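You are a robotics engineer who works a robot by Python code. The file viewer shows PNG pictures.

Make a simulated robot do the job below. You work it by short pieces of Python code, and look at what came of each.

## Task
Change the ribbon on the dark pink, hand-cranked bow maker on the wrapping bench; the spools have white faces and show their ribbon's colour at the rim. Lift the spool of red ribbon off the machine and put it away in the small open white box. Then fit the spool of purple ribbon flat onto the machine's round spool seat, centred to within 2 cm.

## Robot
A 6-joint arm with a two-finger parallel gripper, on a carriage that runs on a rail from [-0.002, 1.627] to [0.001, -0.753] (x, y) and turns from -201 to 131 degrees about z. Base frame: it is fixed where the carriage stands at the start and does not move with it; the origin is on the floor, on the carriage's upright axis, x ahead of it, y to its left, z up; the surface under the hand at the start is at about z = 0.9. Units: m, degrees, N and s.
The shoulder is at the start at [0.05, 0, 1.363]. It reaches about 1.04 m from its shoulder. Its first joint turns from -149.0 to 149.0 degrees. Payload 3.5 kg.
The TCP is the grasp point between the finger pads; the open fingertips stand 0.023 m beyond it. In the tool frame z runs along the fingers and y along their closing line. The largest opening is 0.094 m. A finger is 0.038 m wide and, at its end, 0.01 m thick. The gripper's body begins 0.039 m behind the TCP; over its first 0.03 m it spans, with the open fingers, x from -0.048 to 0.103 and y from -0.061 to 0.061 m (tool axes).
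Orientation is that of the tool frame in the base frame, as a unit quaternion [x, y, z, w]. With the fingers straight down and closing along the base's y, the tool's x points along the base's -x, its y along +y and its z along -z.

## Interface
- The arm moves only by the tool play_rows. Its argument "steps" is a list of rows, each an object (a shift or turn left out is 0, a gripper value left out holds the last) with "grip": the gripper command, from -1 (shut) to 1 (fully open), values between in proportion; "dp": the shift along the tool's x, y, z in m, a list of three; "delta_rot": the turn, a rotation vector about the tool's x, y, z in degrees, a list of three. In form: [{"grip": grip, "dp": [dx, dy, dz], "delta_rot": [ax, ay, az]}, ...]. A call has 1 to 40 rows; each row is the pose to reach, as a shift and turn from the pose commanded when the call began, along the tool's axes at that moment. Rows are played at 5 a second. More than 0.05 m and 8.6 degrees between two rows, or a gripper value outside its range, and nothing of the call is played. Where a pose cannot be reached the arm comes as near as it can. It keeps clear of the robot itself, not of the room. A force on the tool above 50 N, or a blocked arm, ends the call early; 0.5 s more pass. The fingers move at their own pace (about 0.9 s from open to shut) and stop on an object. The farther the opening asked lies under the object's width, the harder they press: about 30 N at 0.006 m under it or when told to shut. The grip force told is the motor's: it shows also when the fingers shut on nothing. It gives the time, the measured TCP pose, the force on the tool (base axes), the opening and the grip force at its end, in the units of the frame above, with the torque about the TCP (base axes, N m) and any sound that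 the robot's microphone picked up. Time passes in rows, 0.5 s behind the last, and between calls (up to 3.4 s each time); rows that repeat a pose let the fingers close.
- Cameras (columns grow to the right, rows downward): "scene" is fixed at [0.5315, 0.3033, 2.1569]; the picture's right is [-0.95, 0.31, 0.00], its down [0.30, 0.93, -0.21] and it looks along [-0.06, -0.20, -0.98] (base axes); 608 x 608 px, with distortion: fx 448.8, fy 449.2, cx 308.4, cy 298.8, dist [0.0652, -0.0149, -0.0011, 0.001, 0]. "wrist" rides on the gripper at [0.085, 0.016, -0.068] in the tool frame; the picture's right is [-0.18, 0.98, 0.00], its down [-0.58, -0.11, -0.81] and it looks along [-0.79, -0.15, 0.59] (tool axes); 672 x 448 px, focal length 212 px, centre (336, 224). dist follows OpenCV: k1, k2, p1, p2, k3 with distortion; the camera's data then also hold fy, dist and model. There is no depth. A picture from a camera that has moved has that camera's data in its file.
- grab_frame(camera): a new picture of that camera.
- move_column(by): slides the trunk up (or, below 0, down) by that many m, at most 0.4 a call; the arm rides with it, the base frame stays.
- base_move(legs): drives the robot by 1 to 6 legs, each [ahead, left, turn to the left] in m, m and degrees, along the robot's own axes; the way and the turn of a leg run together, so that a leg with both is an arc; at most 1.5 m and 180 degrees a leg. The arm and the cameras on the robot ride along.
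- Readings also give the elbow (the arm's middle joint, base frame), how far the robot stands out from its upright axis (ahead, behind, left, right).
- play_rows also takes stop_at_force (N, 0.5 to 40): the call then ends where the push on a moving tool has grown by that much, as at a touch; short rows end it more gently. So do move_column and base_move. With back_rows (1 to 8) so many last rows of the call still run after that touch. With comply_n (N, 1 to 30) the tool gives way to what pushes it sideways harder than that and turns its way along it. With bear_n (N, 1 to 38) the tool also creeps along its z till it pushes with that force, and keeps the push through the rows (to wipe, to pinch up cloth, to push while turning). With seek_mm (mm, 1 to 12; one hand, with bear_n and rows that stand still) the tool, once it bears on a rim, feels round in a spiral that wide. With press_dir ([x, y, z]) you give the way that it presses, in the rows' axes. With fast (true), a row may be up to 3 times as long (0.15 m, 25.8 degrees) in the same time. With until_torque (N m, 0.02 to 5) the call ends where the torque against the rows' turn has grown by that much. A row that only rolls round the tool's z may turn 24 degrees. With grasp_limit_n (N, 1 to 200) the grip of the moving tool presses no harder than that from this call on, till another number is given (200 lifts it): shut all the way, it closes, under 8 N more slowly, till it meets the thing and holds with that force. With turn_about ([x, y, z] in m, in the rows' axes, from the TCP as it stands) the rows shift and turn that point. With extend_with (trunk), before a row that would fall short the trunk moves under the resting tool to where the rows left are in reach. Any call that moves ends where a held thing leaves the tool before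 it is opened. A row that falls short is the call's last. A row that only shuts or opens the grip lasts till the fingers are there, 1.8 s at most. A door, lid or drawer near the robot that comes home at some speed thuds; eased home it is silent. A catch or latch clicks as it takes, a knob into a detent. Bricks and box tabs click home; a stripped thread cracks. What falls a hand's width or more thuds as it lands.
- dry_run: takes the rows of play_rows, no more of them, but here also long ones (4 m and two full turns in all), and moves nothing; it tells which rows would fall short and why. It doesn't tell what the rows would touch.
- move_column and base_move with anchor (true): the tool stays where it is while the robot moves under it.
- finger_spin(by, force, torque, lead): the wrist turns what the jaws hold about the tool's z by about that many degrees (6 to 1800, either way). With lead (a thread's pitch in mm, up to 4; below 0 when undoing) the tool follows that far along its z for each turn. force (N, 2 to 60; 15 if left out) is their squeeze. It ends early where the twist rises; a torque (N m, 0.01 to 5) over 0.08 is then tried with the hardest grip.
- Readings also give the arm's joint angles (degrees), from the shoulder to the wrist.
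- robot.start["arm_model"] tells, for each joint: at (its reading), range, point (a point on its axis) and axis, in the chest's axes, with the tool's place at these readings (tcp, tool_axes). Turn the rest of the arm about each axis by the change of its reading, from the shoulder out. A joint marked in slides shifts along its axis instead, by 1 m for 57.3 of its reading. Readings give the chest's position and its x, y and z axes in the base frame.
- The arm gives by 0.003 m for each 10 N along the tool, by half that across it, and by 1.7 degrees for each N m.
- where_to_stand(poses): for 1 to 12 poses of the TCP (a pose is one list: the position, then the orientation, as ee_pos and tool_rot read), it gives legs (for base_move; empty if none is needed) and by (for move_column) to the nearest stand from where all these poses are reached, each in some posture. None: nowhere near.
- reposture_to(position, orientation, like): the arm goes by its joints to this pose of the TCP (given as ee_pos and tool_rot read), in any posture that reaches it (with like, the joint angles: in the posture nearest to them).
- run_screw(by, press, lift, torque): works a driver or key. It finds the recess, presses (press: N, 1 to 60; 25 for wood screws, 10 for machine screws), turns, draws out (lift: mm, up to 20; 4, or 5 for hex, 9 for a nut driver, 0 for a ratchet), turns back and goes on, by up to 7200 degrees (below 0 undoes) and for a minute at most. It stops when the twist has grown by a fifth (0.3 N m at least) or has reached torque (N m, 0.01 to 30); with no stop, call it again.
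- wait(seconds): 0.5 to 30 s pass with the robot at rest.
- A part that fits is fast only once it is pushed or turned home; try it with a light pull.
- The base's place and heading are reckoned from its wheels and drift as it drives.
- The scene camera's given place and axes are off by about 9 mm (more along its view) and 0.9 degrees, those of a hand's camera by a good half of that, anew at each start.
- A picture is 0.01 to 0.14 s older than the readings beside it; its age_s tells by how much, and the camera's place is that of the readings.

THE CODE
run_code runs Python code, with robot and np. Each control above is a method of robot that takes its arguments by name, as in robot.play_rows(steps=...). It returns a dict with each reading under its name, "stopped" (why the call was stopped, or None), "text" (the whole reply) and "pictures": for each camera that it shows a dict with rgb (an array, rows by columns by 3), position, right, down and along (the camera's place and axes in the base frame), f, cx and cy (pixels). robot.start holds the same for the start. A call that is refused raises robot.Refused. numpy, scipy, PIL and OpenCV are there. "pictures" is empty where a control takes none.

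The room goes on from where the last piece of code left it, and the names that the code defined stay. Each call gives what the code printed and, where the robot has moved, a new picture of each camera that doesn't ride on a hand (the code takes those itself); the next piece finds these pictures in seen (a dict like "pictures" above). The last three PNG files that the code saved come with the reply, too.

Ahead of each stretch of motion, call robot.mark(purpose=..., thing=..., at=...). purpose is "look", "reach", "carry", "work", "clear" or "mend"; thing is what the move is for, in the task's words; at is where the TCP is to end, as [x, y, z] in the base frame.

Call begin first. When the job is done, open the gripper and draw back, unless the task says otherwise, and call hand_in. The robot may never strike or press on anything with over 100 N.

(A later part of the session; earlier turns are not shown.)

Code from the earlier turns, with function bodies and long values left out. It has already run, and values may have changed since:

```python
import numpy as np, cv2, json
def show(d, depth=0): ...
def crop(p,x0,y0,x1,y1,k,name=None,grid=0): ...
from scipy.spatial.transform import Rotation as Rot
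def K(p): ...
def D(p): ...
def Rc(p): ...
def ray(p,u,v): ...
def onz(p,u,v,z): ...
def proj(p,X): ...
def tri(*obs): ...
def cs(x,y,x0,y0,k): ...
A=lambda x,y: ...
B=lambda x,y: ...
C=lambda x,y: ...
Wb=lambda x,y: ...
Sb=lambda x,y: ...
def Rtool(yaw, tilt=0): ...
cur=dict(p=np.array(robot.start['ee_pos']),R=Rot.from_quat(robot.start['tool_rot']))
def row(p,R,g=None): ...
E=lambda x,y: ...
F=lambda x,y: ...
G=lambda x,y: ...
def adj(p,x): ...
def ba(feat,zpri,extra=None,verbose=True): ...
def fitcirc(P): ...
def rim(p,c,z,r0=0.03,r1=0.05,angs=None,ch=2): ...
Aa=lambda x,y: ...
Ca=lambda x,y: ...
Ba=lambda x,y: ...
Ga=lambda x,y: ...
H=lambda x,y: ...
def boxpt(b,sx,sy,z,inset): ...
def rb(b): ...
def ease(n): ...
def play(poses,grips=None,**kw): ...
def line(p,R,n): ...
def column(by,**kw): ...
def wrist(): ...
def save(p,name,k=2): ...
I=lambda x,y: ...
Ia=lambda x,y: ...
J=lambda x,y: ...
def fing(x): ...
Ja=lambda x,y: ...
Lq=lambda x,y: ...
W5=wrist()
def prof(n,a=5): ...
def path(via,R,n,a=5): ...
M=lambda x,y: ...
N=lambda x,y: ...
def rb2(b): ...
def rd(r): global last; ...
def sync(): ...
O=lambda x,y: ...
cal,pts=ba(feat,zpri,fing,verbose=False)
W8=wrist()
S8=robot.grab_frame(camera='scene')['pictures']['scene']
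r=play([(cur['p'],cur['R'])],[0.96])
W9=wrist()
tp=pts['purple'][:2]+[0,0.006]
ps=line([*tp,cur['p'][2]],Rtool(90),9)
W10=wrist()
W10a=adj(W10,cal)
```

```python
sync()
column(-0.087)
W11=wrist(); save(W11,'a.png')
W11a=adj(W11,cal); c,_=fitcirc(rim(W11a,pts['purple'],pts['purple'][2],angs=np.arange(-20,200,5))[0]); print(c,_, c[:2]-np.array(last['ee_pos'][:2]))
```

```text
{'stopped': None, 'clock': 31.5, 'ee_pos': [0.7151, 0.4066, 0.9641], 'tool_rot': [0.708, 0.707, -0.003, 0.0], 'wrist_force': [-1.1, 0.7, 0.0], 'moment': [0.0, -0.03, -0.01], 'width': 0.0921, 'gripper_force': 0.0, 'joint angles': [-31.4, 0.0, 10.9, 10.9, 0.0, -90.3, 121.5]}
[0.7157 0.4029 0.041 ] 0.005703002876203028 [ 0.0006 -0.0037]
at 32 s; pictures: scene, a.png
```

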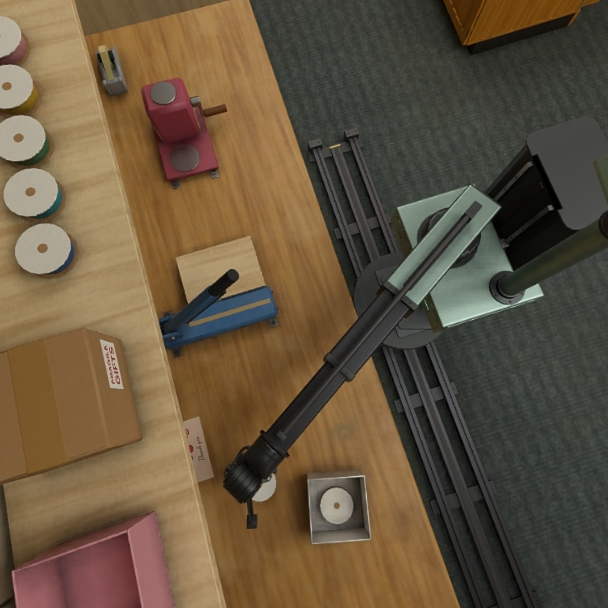

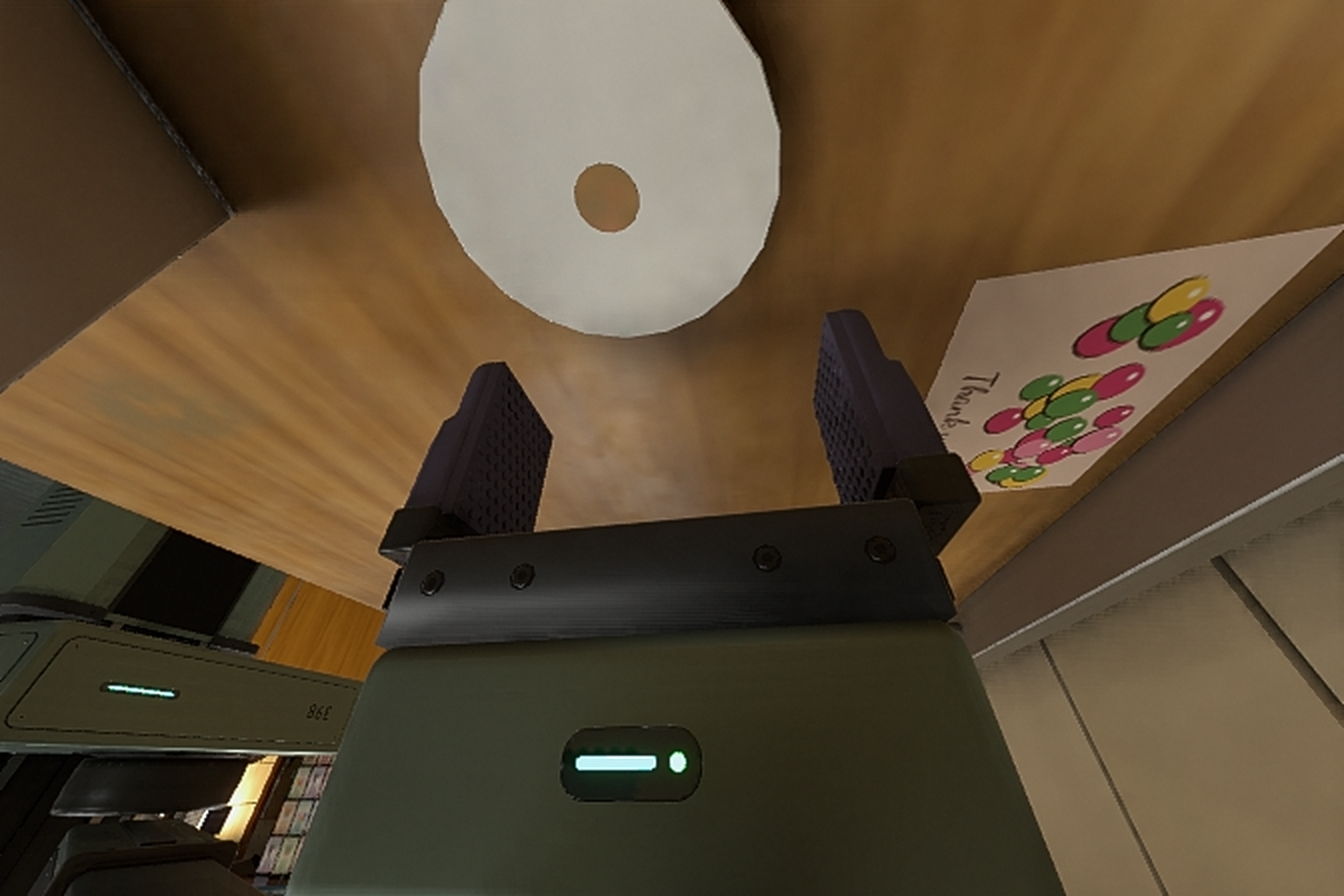

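```python
print(last['text'])
W12=wrist(); S12=robot.grab_frame(camera='scene')['pictures']['scene']
crop(S12,190,420,390,560,6,'b.png'); save(W12,'a.png')
W12a=adj(W12,cal)
for z in (0.9255,):
    c0=onz(W11a,*cs(607,197.5,0,0,2),z); print(c0)
    for p in(W11a,W12a): print(fitcirc(rim(p,c0,z,angs=np.arange(150,390,4))[0]))
print('card',onz(W11a,*cs(975,281,0,0,2),0.8985),pts['card2'],'box corner',onz(W11a,*cs(233,213,0,0,2),0.898),pts['boxA'])
print('scene',fitcirc(rim(adj(S12,cal),c0,0.9255,angs=np.arange(70,250,4))[0]))
```

```text
clock: 31.5
ee_pos: [0.7151, 0.4066, 0.9641]
tool_rot: [0.708, 0.707, -0.003, 0.0]
wrist_force: [-1.1, 0.7, 0.0]
moment: [0.0, -0.03, -0.01]
width: 0.0921
gripper_force: 0.0
joint angles: [-31.4, 0.0, 10.9, 10.9, 0.0, -90.3, 121.5]
elbow: [0.6296, 0.3532, 1.1349]
trunk travel left (down, up): [-0.66, 0.31]
robot x, y, heading: [-0.0013, 0.0018, -0.2]
stands out: [0.775, 0.287, 1.837, 0.963]
chest position: [0.0, 0.0008, 1.1345]
chest axes: [[1.0, 0.0, 0.0], [0.0, 1.0, 0.0], [0.0, 0.0, 1.0]]
[0.7089 0.4569 0.9255]
(array([0.7087, 0.4565, 0.0415]), np.float64(0.0001895045154757089))
(array([0.7087, 0.4565, 0.0415]), np.float64(0.00018898831092106826))
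card [0.8232 0.3968 0.8985] [0.8228 0.3952 0.8971] box corner [0.5865 0.4626 0.898 ] [0.5861 0.4631 0.9966]
scene (array([0.7085, 0.4465, 0.0403]), np.float64(0.0036594620383901154))
at 32 s; pictures: b.png, a.png
```

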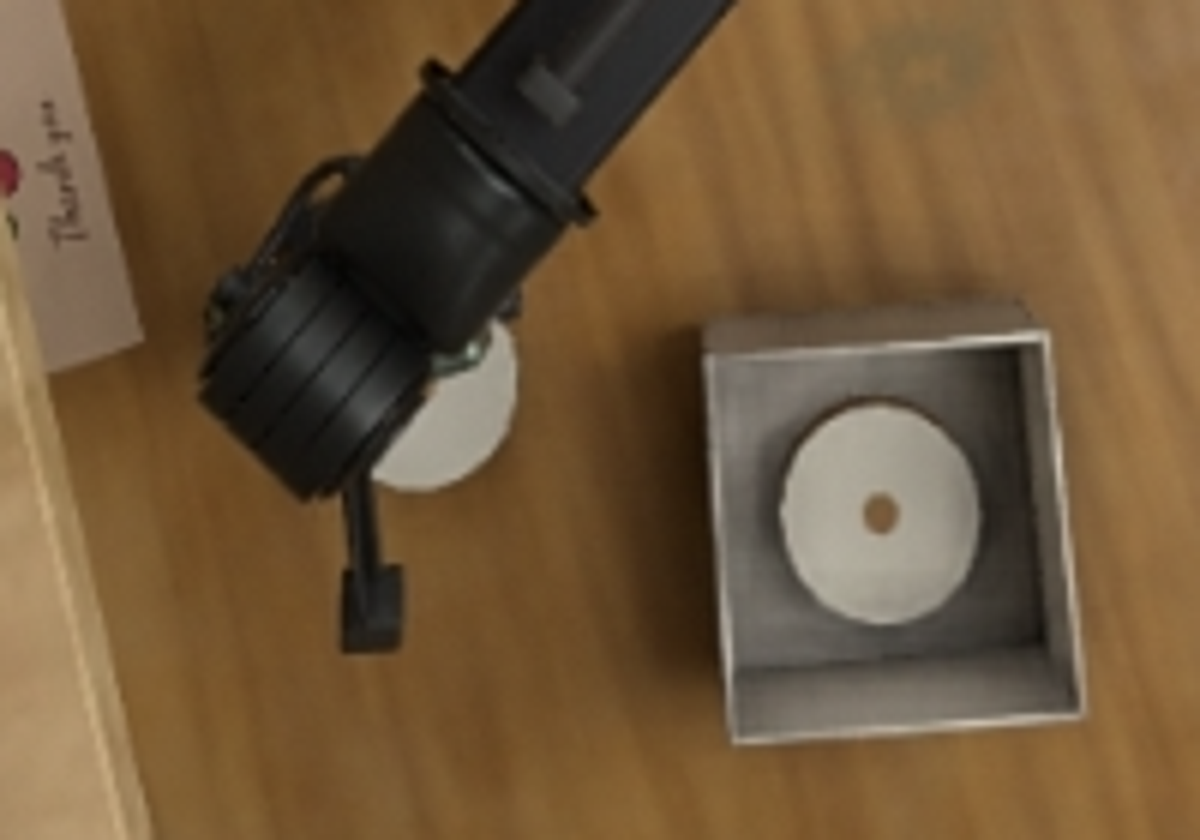

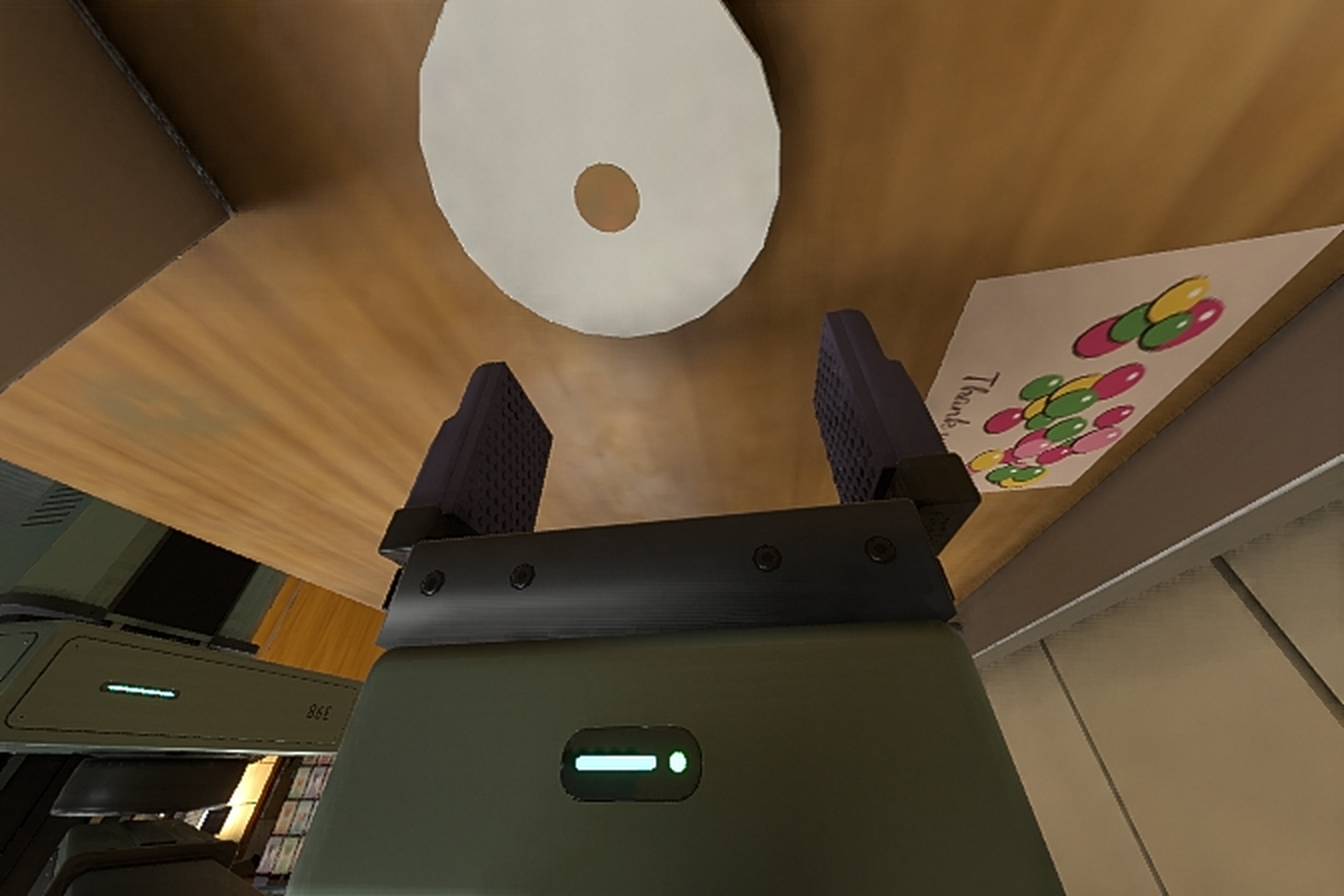

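```python
sync()
robot.mark(purpose='reach',thing='spool of purple ribbon',at=[0.7087,0.4625,0.928])
play(line([0.7087,0.4625,cur['p'][2]],Rtool(90),4))
W13=wrist(); save(W13,'a.png')
W13a=adj(W13,cal); c,_=fitcirc(rim(W13a,[0.7087,0.4565],0.9255,angs=np.arange(0,360,5))[0]); print(c,_, c[:2]-np.array(last['ee_pos'][:2]))
```

```text
{'stopped': None, 'clock': 32.8, 'ee_pos': [0.7074, 0.4634, 0.9622], 'tool_rot': [0.708, 0.707, -0.003, 0.0], 'wrist_force': [0.6, 0.0, -0.6], 'moment': [0.0, -0.03, -0.01], 'width': 0.0921, 'gripper_force': 0.1, 'joint angles': [-35.1, 0.0, 11.6, 11.6, -0.1, -90.3, 125.2]}
["joints allow a turn about the tool's z of: [40.0, -290.0]"]
[0.7089 0.4575 0.0414] 0.0004175426903825186 [ 0.0015 -0.0059]
at 33 s; pictures: scene, a.png
```

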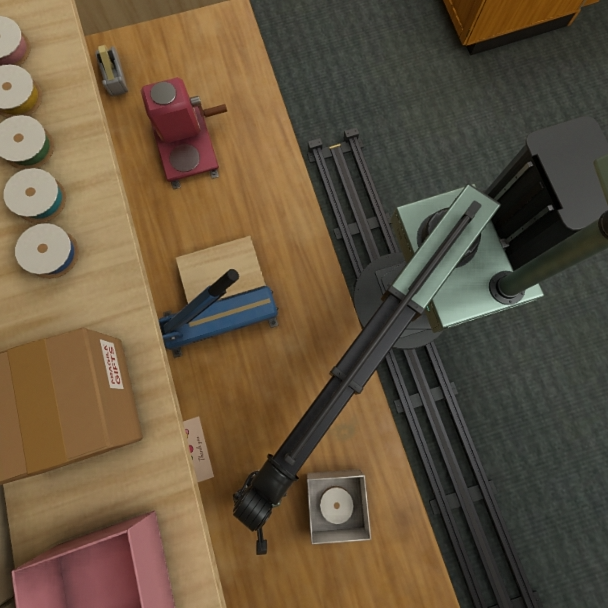

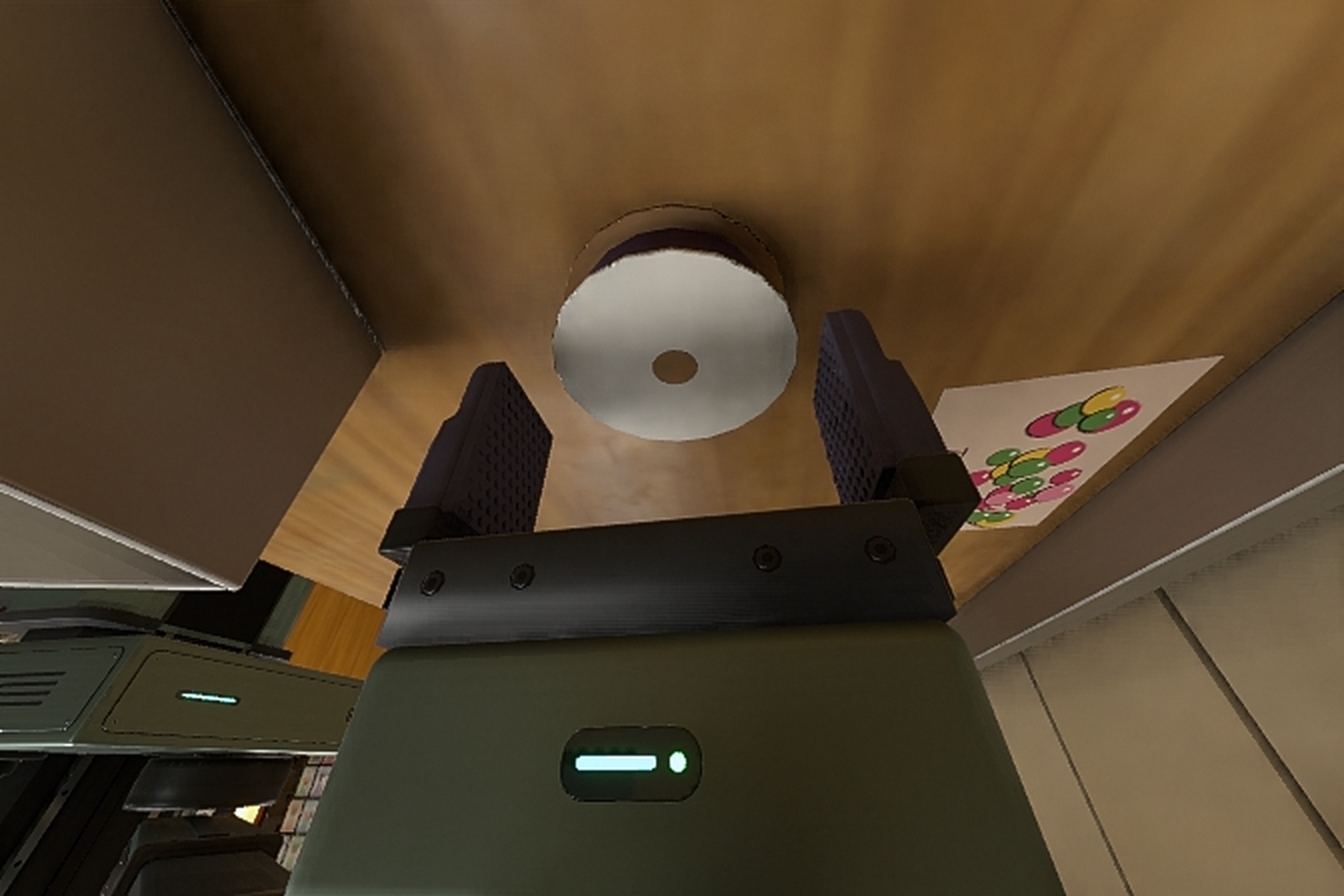

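```python
sync()
r=column(0.9285-last['ee_pos'][2],stop_at_force=5)
W14=wrist(); W14a=adj(W14,cal)
c,e=fitcirc(rim(W14a,[0.7089,0.4575],0.9255,angs=np.arange(20,160,5))[0]); off=c[:2]-np.array(last['ee_pos'][:2]); print(c,e,off)
if not r['stopped'] and abs(off[0])<0.004 and abs(off[1]+0.006)<0.004 and e<0.001:
    sync(); play([(cur['p'],cur['R'])],[-1],grasp_limit_n=18)
W15=wrist(); save(W15,'a.png')
```

```text
{'stopped': None, 'clock': 35.3, 'ee_pos': [0.7079, 0.4634, 0.9285], 'tool_rot': [0.708, 0.707, -0.003, 0.0], 'wrist_force': [0.1, 0.5, -0.8], 'moment': [0.04, -0.01, 0.03], 'width': 0.0921, 'gripper_force': 0.1, 'joint angles': [-35.1, 0.0, 11.6, 11.6, 0.0, -90.3, 125.2]}
[0.708  0.4563 0.0416] 0.00030873668122390557 [ 0.0001 -0.0071]
{'stopped': None, 'clock': 36.3, 'ee_pos': [0.7078, 0.4633, 0.9286], 'tool_rot': [0.708, 0.707, -0.003, 0.0], 'wrist_force': [-0.2, 0.1, 0.6], 'moment': [-0.02, 0.02, -0.01], 'width': 0.0821, 'gripper_force': 17.0, 'joint angles': [-35.1, 0.0, 11.6, 11.6, 0.0, -90.3, 125.2]}
['mean force: [-0.14, -0.3, -0.05]', "joints allow a turn about the tool's z of: [40.0, -290.0]"]
at 36 s; pictures: scene, a.png
```

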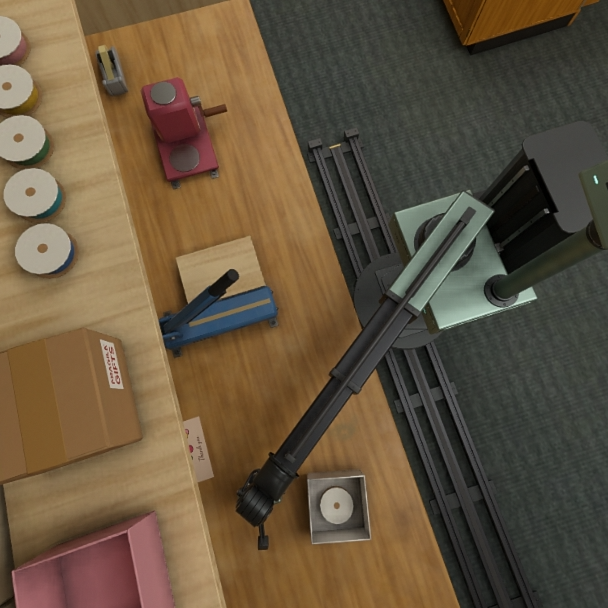

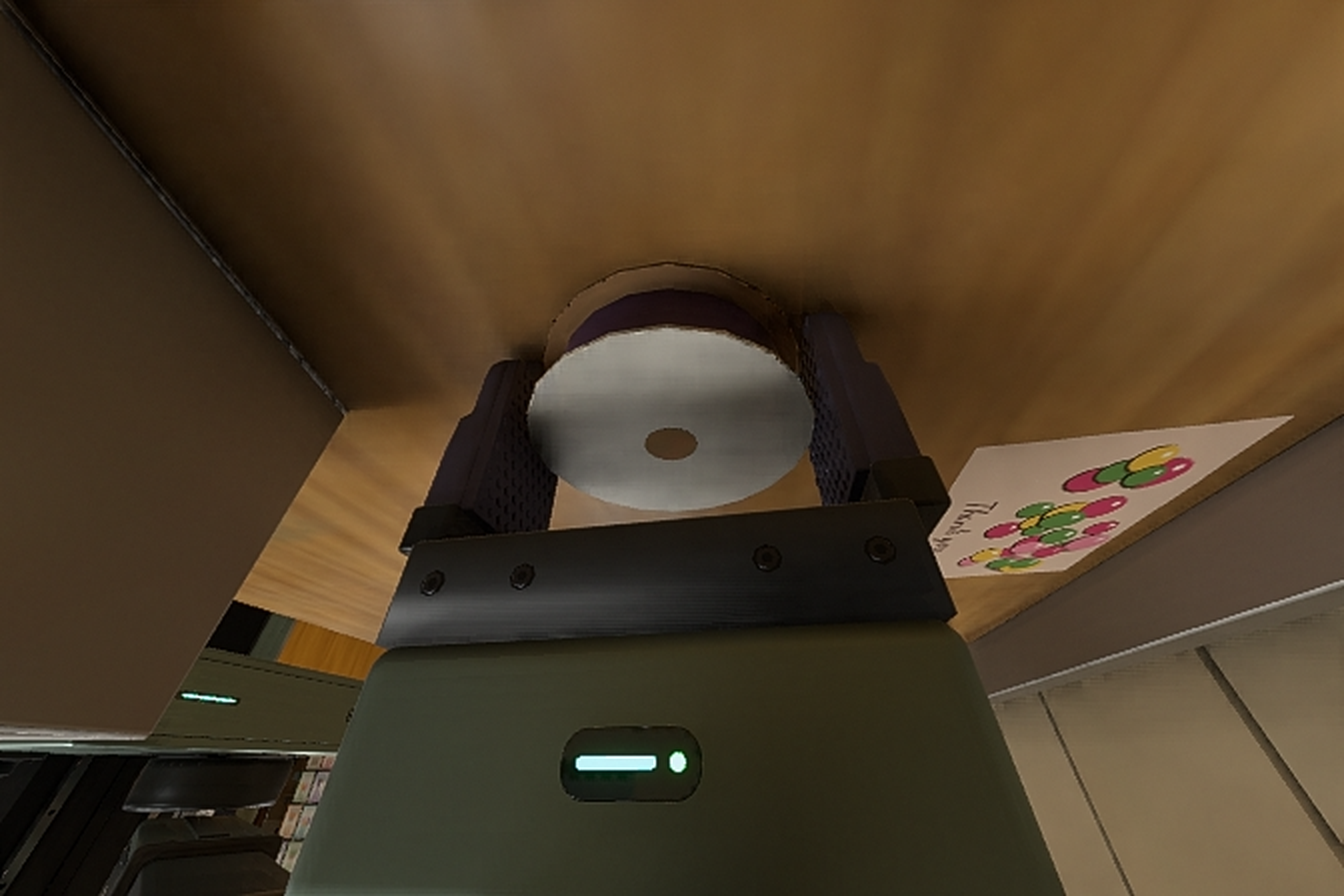

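```python
W5a=adj(W5,cal)
sp=[(627,205),(634,170),(652,135),(668,118),(706,102),(745,102),(778,121),(798,152),(806,195),(801,225),(783,256)]
seat,e=fitcirc([onz(W5a,*cs(x,y,0,0,2),0.9225) for x,y in sp]); print('seat',seat,e,'housing',pts['hous'])
ts=np.array([seat[0],seat[1]+0.008])
robot.mark(purpose='carry',thing='spool of purple ribbon',at=[float(ts[0]),float(ts[1]),0.953])
column(0.115)
W16=wrist(); save(W16,'a.png')
import re
cur['p']=np.array(last['ee_pos']); cur['R']=Rot.from_quat(last['tool_rot'])
def short(P,dz):
    t=robot.dry_run(steps=[row([P[0],P[1],cur['p'][2]+dz],Rtool(90))])['text']; m=re.search(r'short by ([\d.]+) m and ([\d.]+)',t)
    return (float(m[1]),float(m[2])) if m else t
for P in(cur['p'],(0.6,0.3),(0.65,-0.3),ts):
    print(P,[short(P,dz) for dz in(-0.012,-0.006,-0.003,0,0.003,0.006,0.012)])
```

```text
seat [ 0.6709 -0.5074  0.0447] 0.00043983287258546897 housing [ 0.6133 -0.5634  1.0565]
{'stopped': None, 'clock': 38.0, 'ee_pos': [0.7073, 0.4616, 1.0441], 'tool_rot': [0.708, 0.707, -0.003, 0.0], 'wrist_force': [0.4, 0.2, -0.5], 'moment': [0.0, 0.0, -0.01], 'width': 0.0816, 'gripper_force': 17.0, 'joint angles': [-35.1, 0.0, 11.6, 11.6, 0.0, -90.3, 125.2]}
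[0.7073 0.4616 1.0441] [(0.012, 0.0), (0.006, 0.0), 'every row is in reach', 'every row is in reach', (0.003, 0.0), (0.006, 0.0), (0.012, 0.0)]
(0.6, 0.3) [(0.158, 0.0), (0.109, 0.0), (0.061, 0.0), 'every row is in reach', (0.012, 0.0), (0.121, 0.0), (0.158, 0.0)]
(0.65, -0.3) [(0.633, 0.0), (0.549, 0.0), (0.37, 0.0), 'every row is in reach', (0.107, 0.0), (0.322, 0.0), (0.597, 0.0)]
[ 0.6709 -0.4994] [(0.793, 0.0), (0.721, 0.0), (0.457, 0.0), 'every row is in reach', (0.217, 0.0), (0.421, 0.0), (0.685, 0.0)]
at 38 s; pictures: scene, a.png
```

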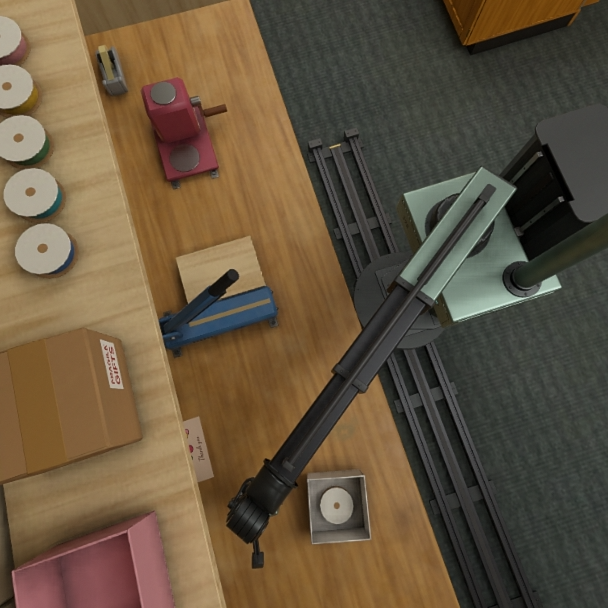

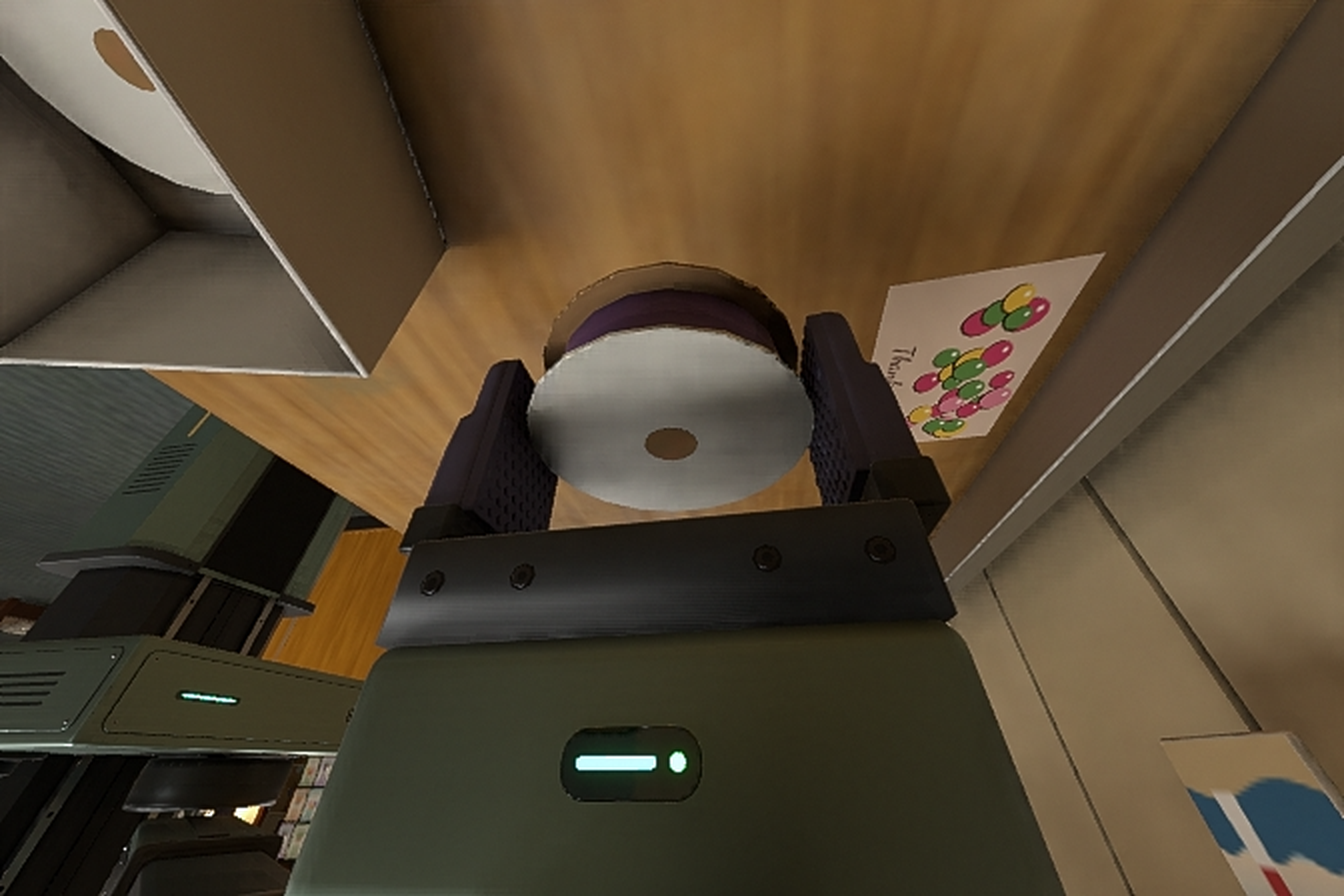

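```python
ps=path([(0.56,0.245),(0.478,0.0),(0.545,-0.265),ts+[0,0.001]],Rtool(90),31,6)
ps=[(p+[0,0,0.0004*min(1,(i+1)/10)],R) for i,(p,R) in enumerate(ps)]
dr=robot.dry_run(steps=[row(p,R) for p,R in ps])['text']; print(dr)
if 'every row' in dr:
    play(ps)
    W17=wrist(); save(W17,'a.png')
    S17=robot.grab_frame(camera='scene')['pictures']['scene']; crop(S17,110,50,260,200,7,'b.png')
```

```text
len 1.0640747561048052 max step 0.041433020028544154 handle dist 0.12576042906615753 min r 0.427837465133017
every row is in reach
{'stopped': None, 'clock': 44.7, 'ee_pos': [0.6738, -0.4972, 1.0441], 'tool_rot': [0.707, 0.707, 0.001, 0.001], 'wrist_force': [0.0, 0.2, -0.1], 'moment': [-0.02, -0.03, 0.01], 'width': 0.0816, 'gripper_force': 16.9, 'joint angles': [38.6, 0.0, 11.4, 11.4, 0.1, -89.8, 51.4]}
["joints allow a turn about the tool's z of: [120.0, -220.0]"]
at 45 s; pictures: scene, a.png, b.png
```

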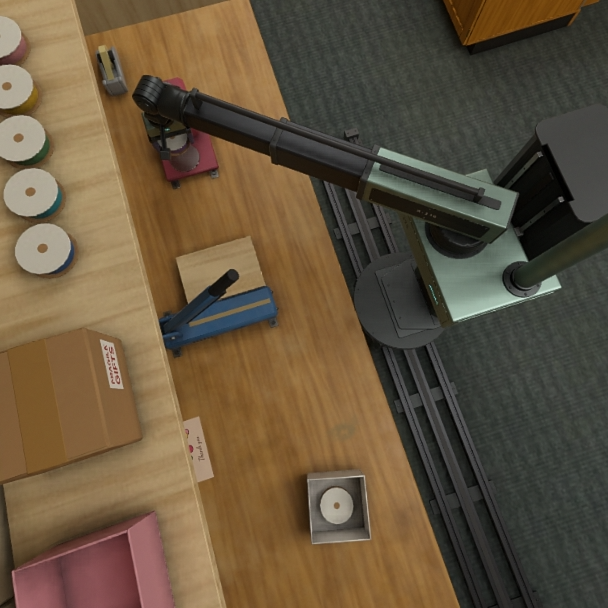

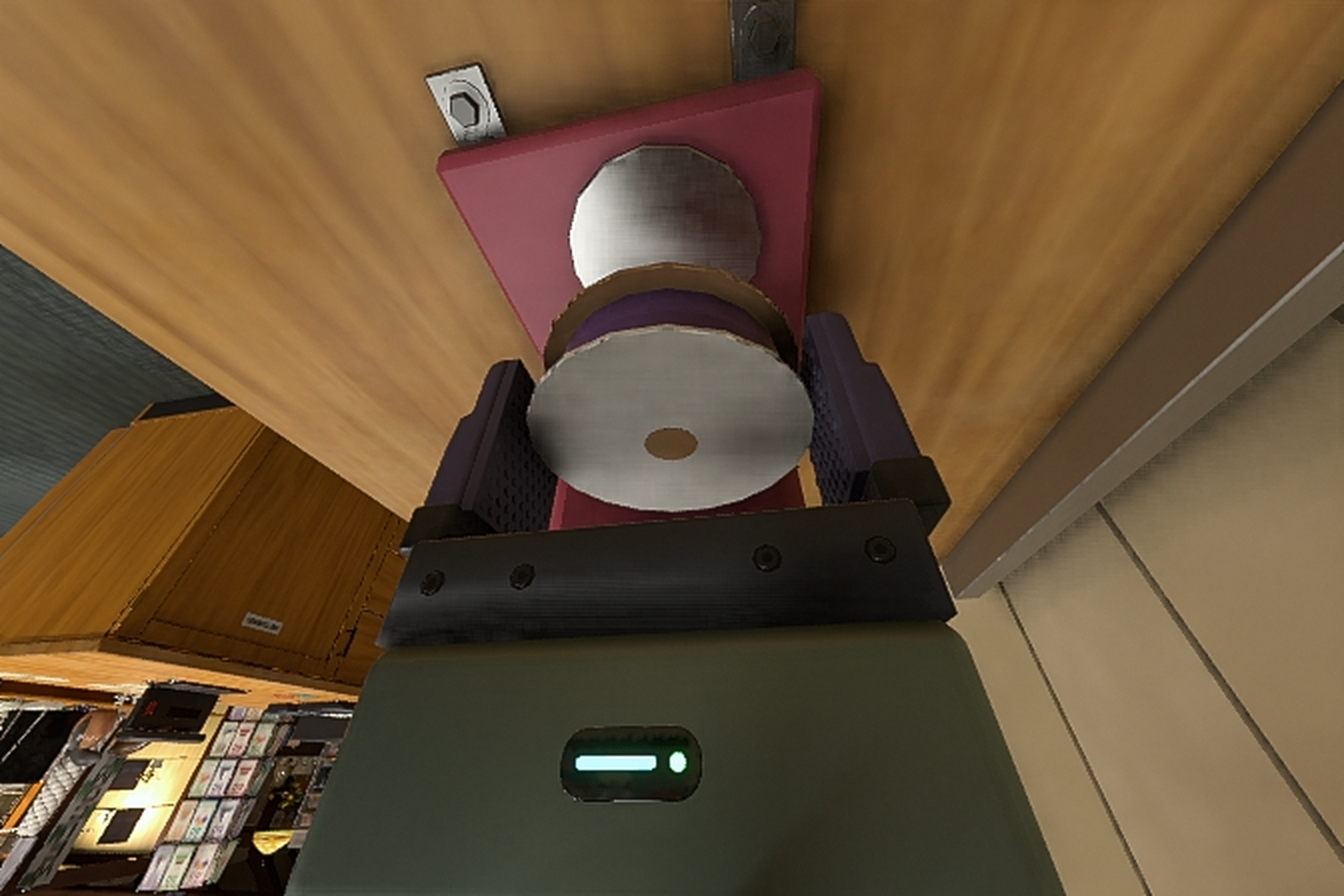

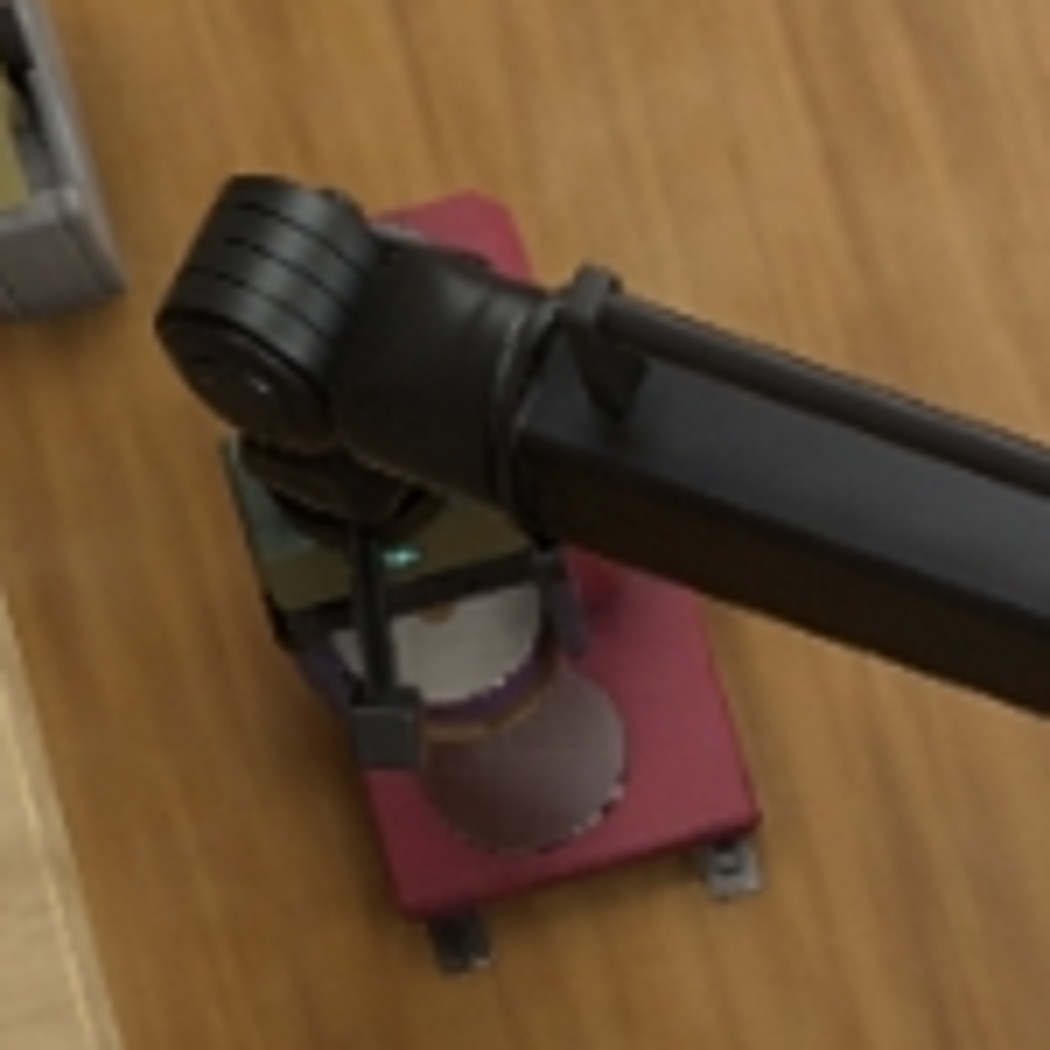

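```python
W17a=adj(W17,cal)
print('seat',fitcirc([onz(W17a,*cs(x,y,0,0,2),0.9225) for x,y in[(582,286),(570,235),(578,197),(608,162),(645,145),(688,145),(728,166),(755,202),(762,238),(755,275)]]),'spool',onz(W17a,*cs(671,444,0,0,2),last['ee_pos'][2]-0.003))
sync()
r=column(0.968-last['ee_pos'][2])
if not r['stopped'] and np.linalg.norm(r['wrist_force'])<3:
    column(-0.021,stop_at_force=3)
W18=wrist(); save(W18,'a.png')
```

```text
seat (array([ 0.6712, -0.5085,  0.0453]), np.float64(0.00022400601590432434)) spool [ 0.6744 -0.5024  1.0411]
{'stopped': None, 'clock': 46.1, 'ee_pos': [0.6736, -0.4976, 0.9677], 'tool_rot': [0.707, 0.707, 0.001, 0.001], 'wrist_force': [-0.3, -0.6, -0.7], 'moment': [-0.02, -0.01, 0.02], 'width': 0.0816, 'gripper_force': 17.2, 'joint angles': [38.6, 0.0, 11.4, 11.4, 0.1, -89.9, 51.4]}
{'stopped': 'the force on the tool changed by as much as was asked; the commanded pose is now the measured one', 'clock': 47.8, 'ee_pos': [0.6725, -0.498, 0.9524], 'tool_rot': [0.707, 0.707, 0.0, 0.002], 'wrist_force': [0.5, 0.0, 0.3], 'moment': [-0.05, -0.03, 0.0], 'width': 0.0816, 'gripper_force': 17.0, 'joint angles': [38.6, 0.0, 11.4, 11.4, 0.1, -89.8, 51.4]}
['stopped: the force on the tool changed by as much as was asked; the commanded pose is now the measured one']
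at 48 s; pictures: scene, a.png
```

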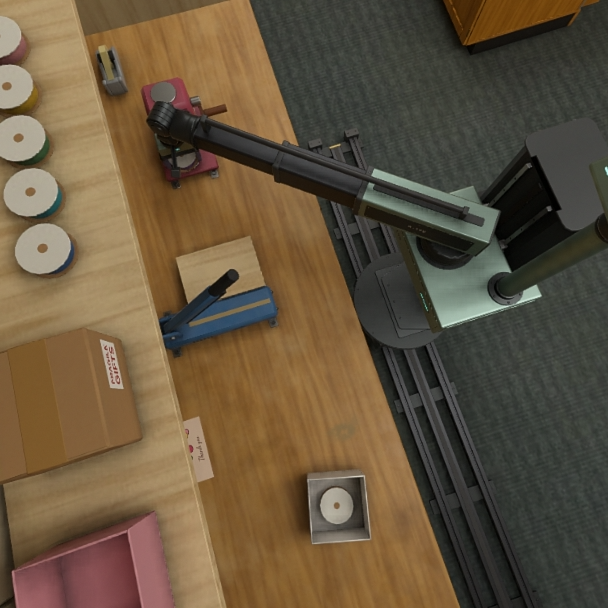

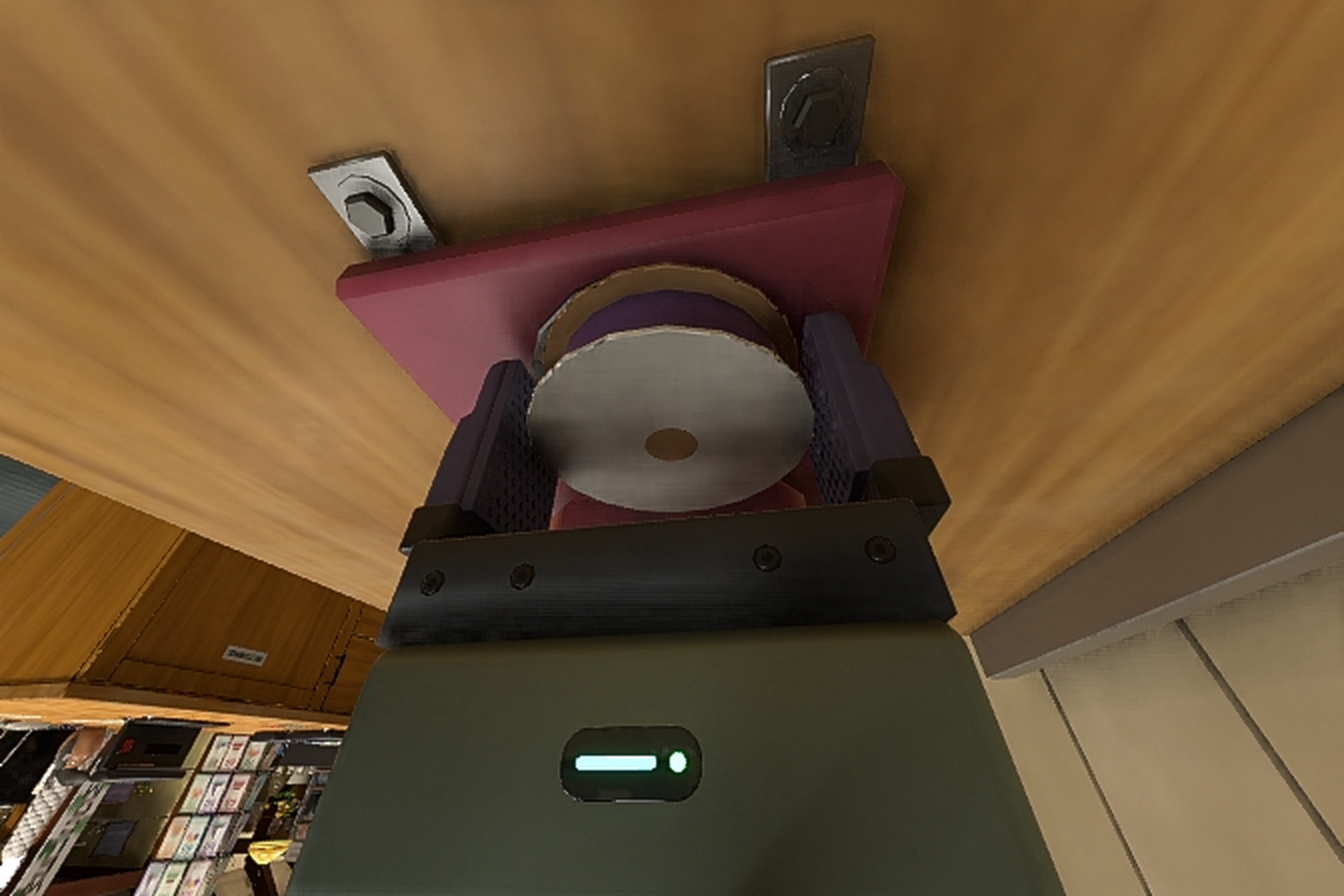

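```python
sync()
robot.mark(purpose='clear',thing='spool of purple ribbon',at=[0.673,-0.498,1.19])
r=play([(cur['p'],cur['R'])],[1])
if r['width']>0.09 and np.linalg.norm(r['wrist_force'])<3:
    column(0.238)
W19=wrist(); crop(W19,225,0,415,230,5,'a.png')
S19=robot.grab_frame(camera='scene')['pictures']['scene']; crop(S19,130,65,250,205,7,'b.png'); crop(S19,220,430,390,560,5,'c.png')
W19a=adj(W19,cal); c,e=fitcirc(rim(W19a,[0.6725,-0.504],0.9495)[0]); print(c,e,'off seat',c[:2]-seat[:2])
print(fitcirc(rim(adj(S19,cal),[0.6725,-0.504],0.9495)[0]))
```

```text
{'stopped': None, 'clock': 48.5, 'ee_pos': [0.6725, -0.498, 0.9525], 'tool_rot': [0.707, 0.707, 0.0, 0.002], 'wrist_force': [-0.8, -0.8, -1.6], 'moment': [-0.03, 0.0, -0.01], 'width': 0.0939, 'gripper_force': 0.1, 'joint angles': [38.6, 0.0, 11.4, 11.4, 0.0, -89.8, 51.4]}
['mean force: [-0.2, -0.13, -0.16]', "joints allow a turn about the tool's z of: [120.0, -220.0]"]
{'stopped': None, 'clock': 51.7, 'ee_pos': [0.6717, -0.4972, 1.1912], 'tool_rot': [0.707, 0.707, 0.0, 0.002], 'wrist_force': [0.3, -0.1, -0.1], 'moment': [0.02, 0.02, -0.01], 'width': 0.0939, 'gripper_force': 0.0, 'joint angles': [38.6, 0.0, 11.4, 11.4, 0.0, -89.8, 51.4]}
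[ 0.6714 -0.5037  0.0419] 0.0005706675467379212 off seat [0.0005 0.0037]
(array([ 0.6733, -0.5031,  0.0422]), np.float64(0.0003636779362188976))
at 52 s; pictures: scene, a.png, b.png, c.png
```

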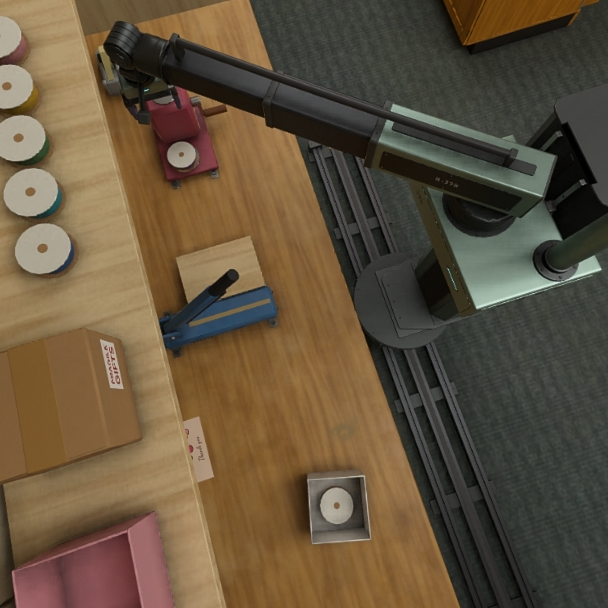

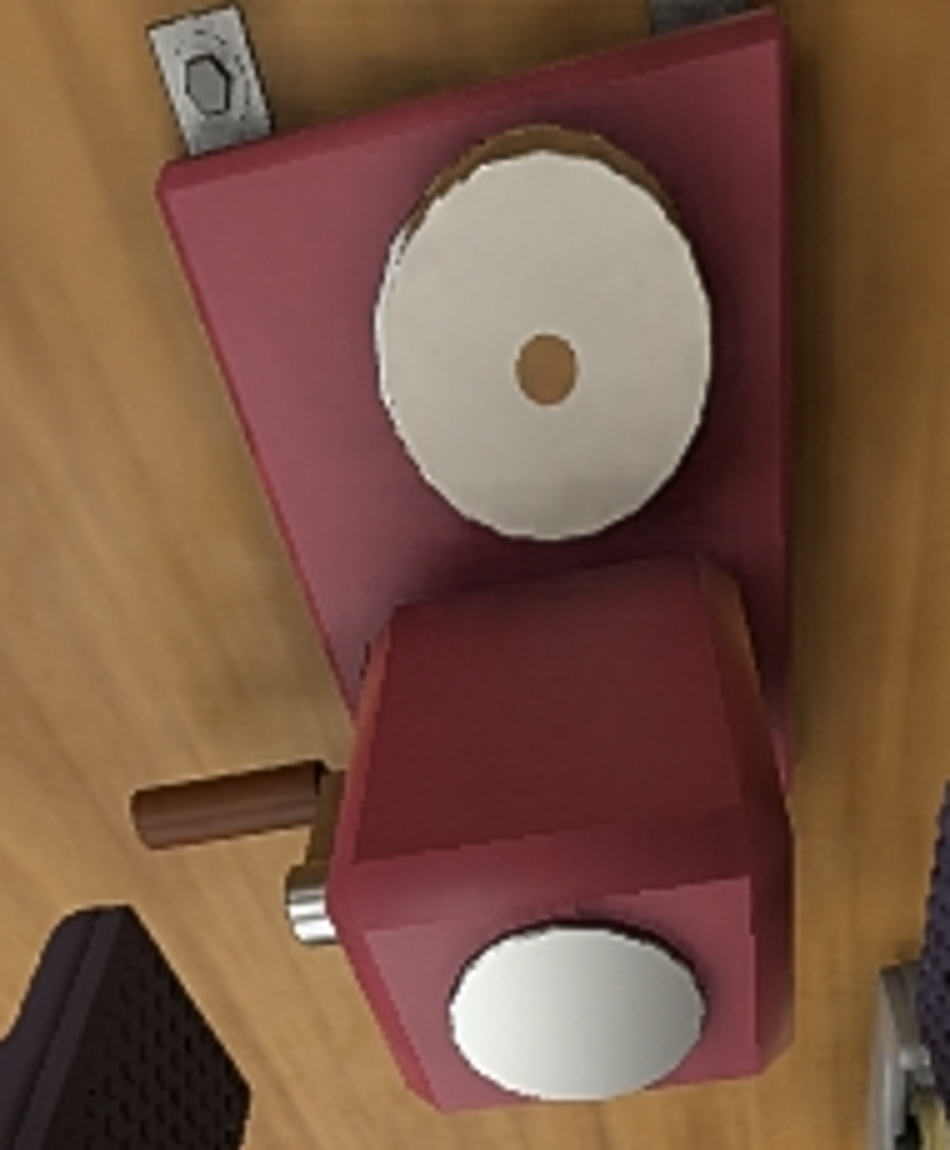

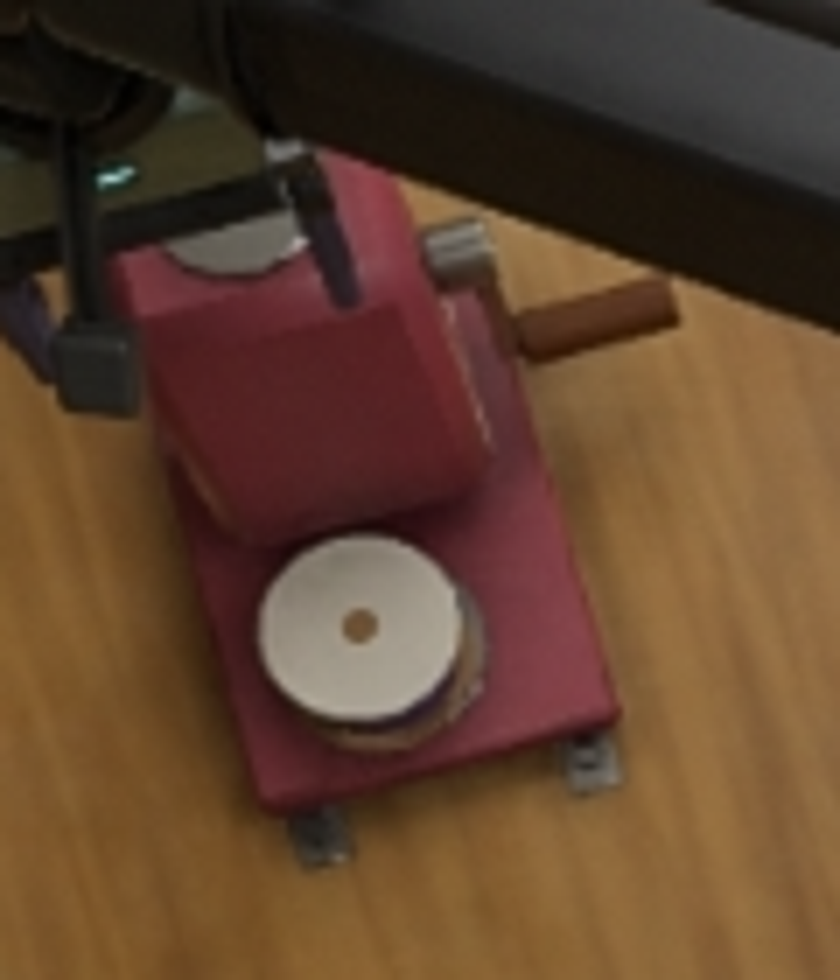

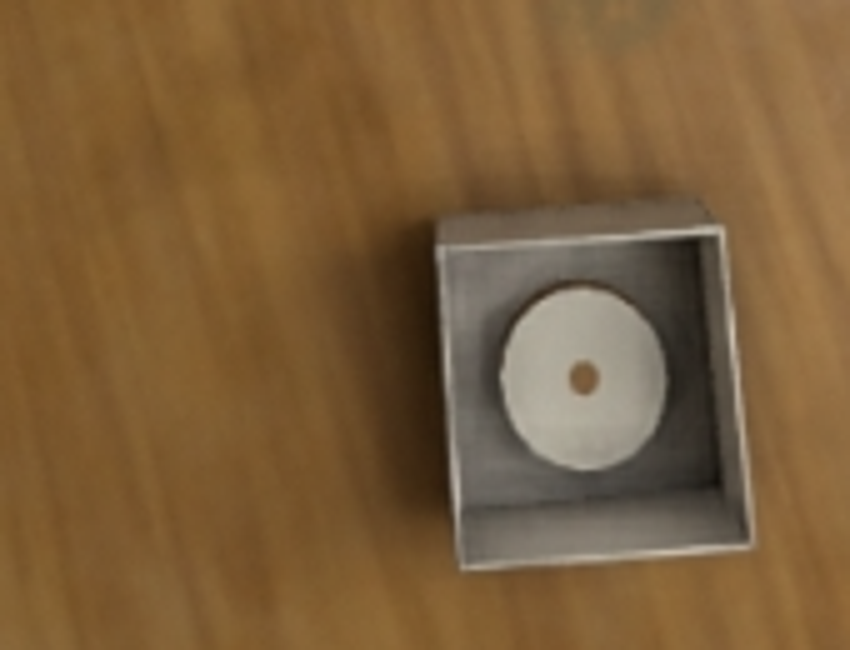

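Request:
hand_in()

```text
Handed in.
```

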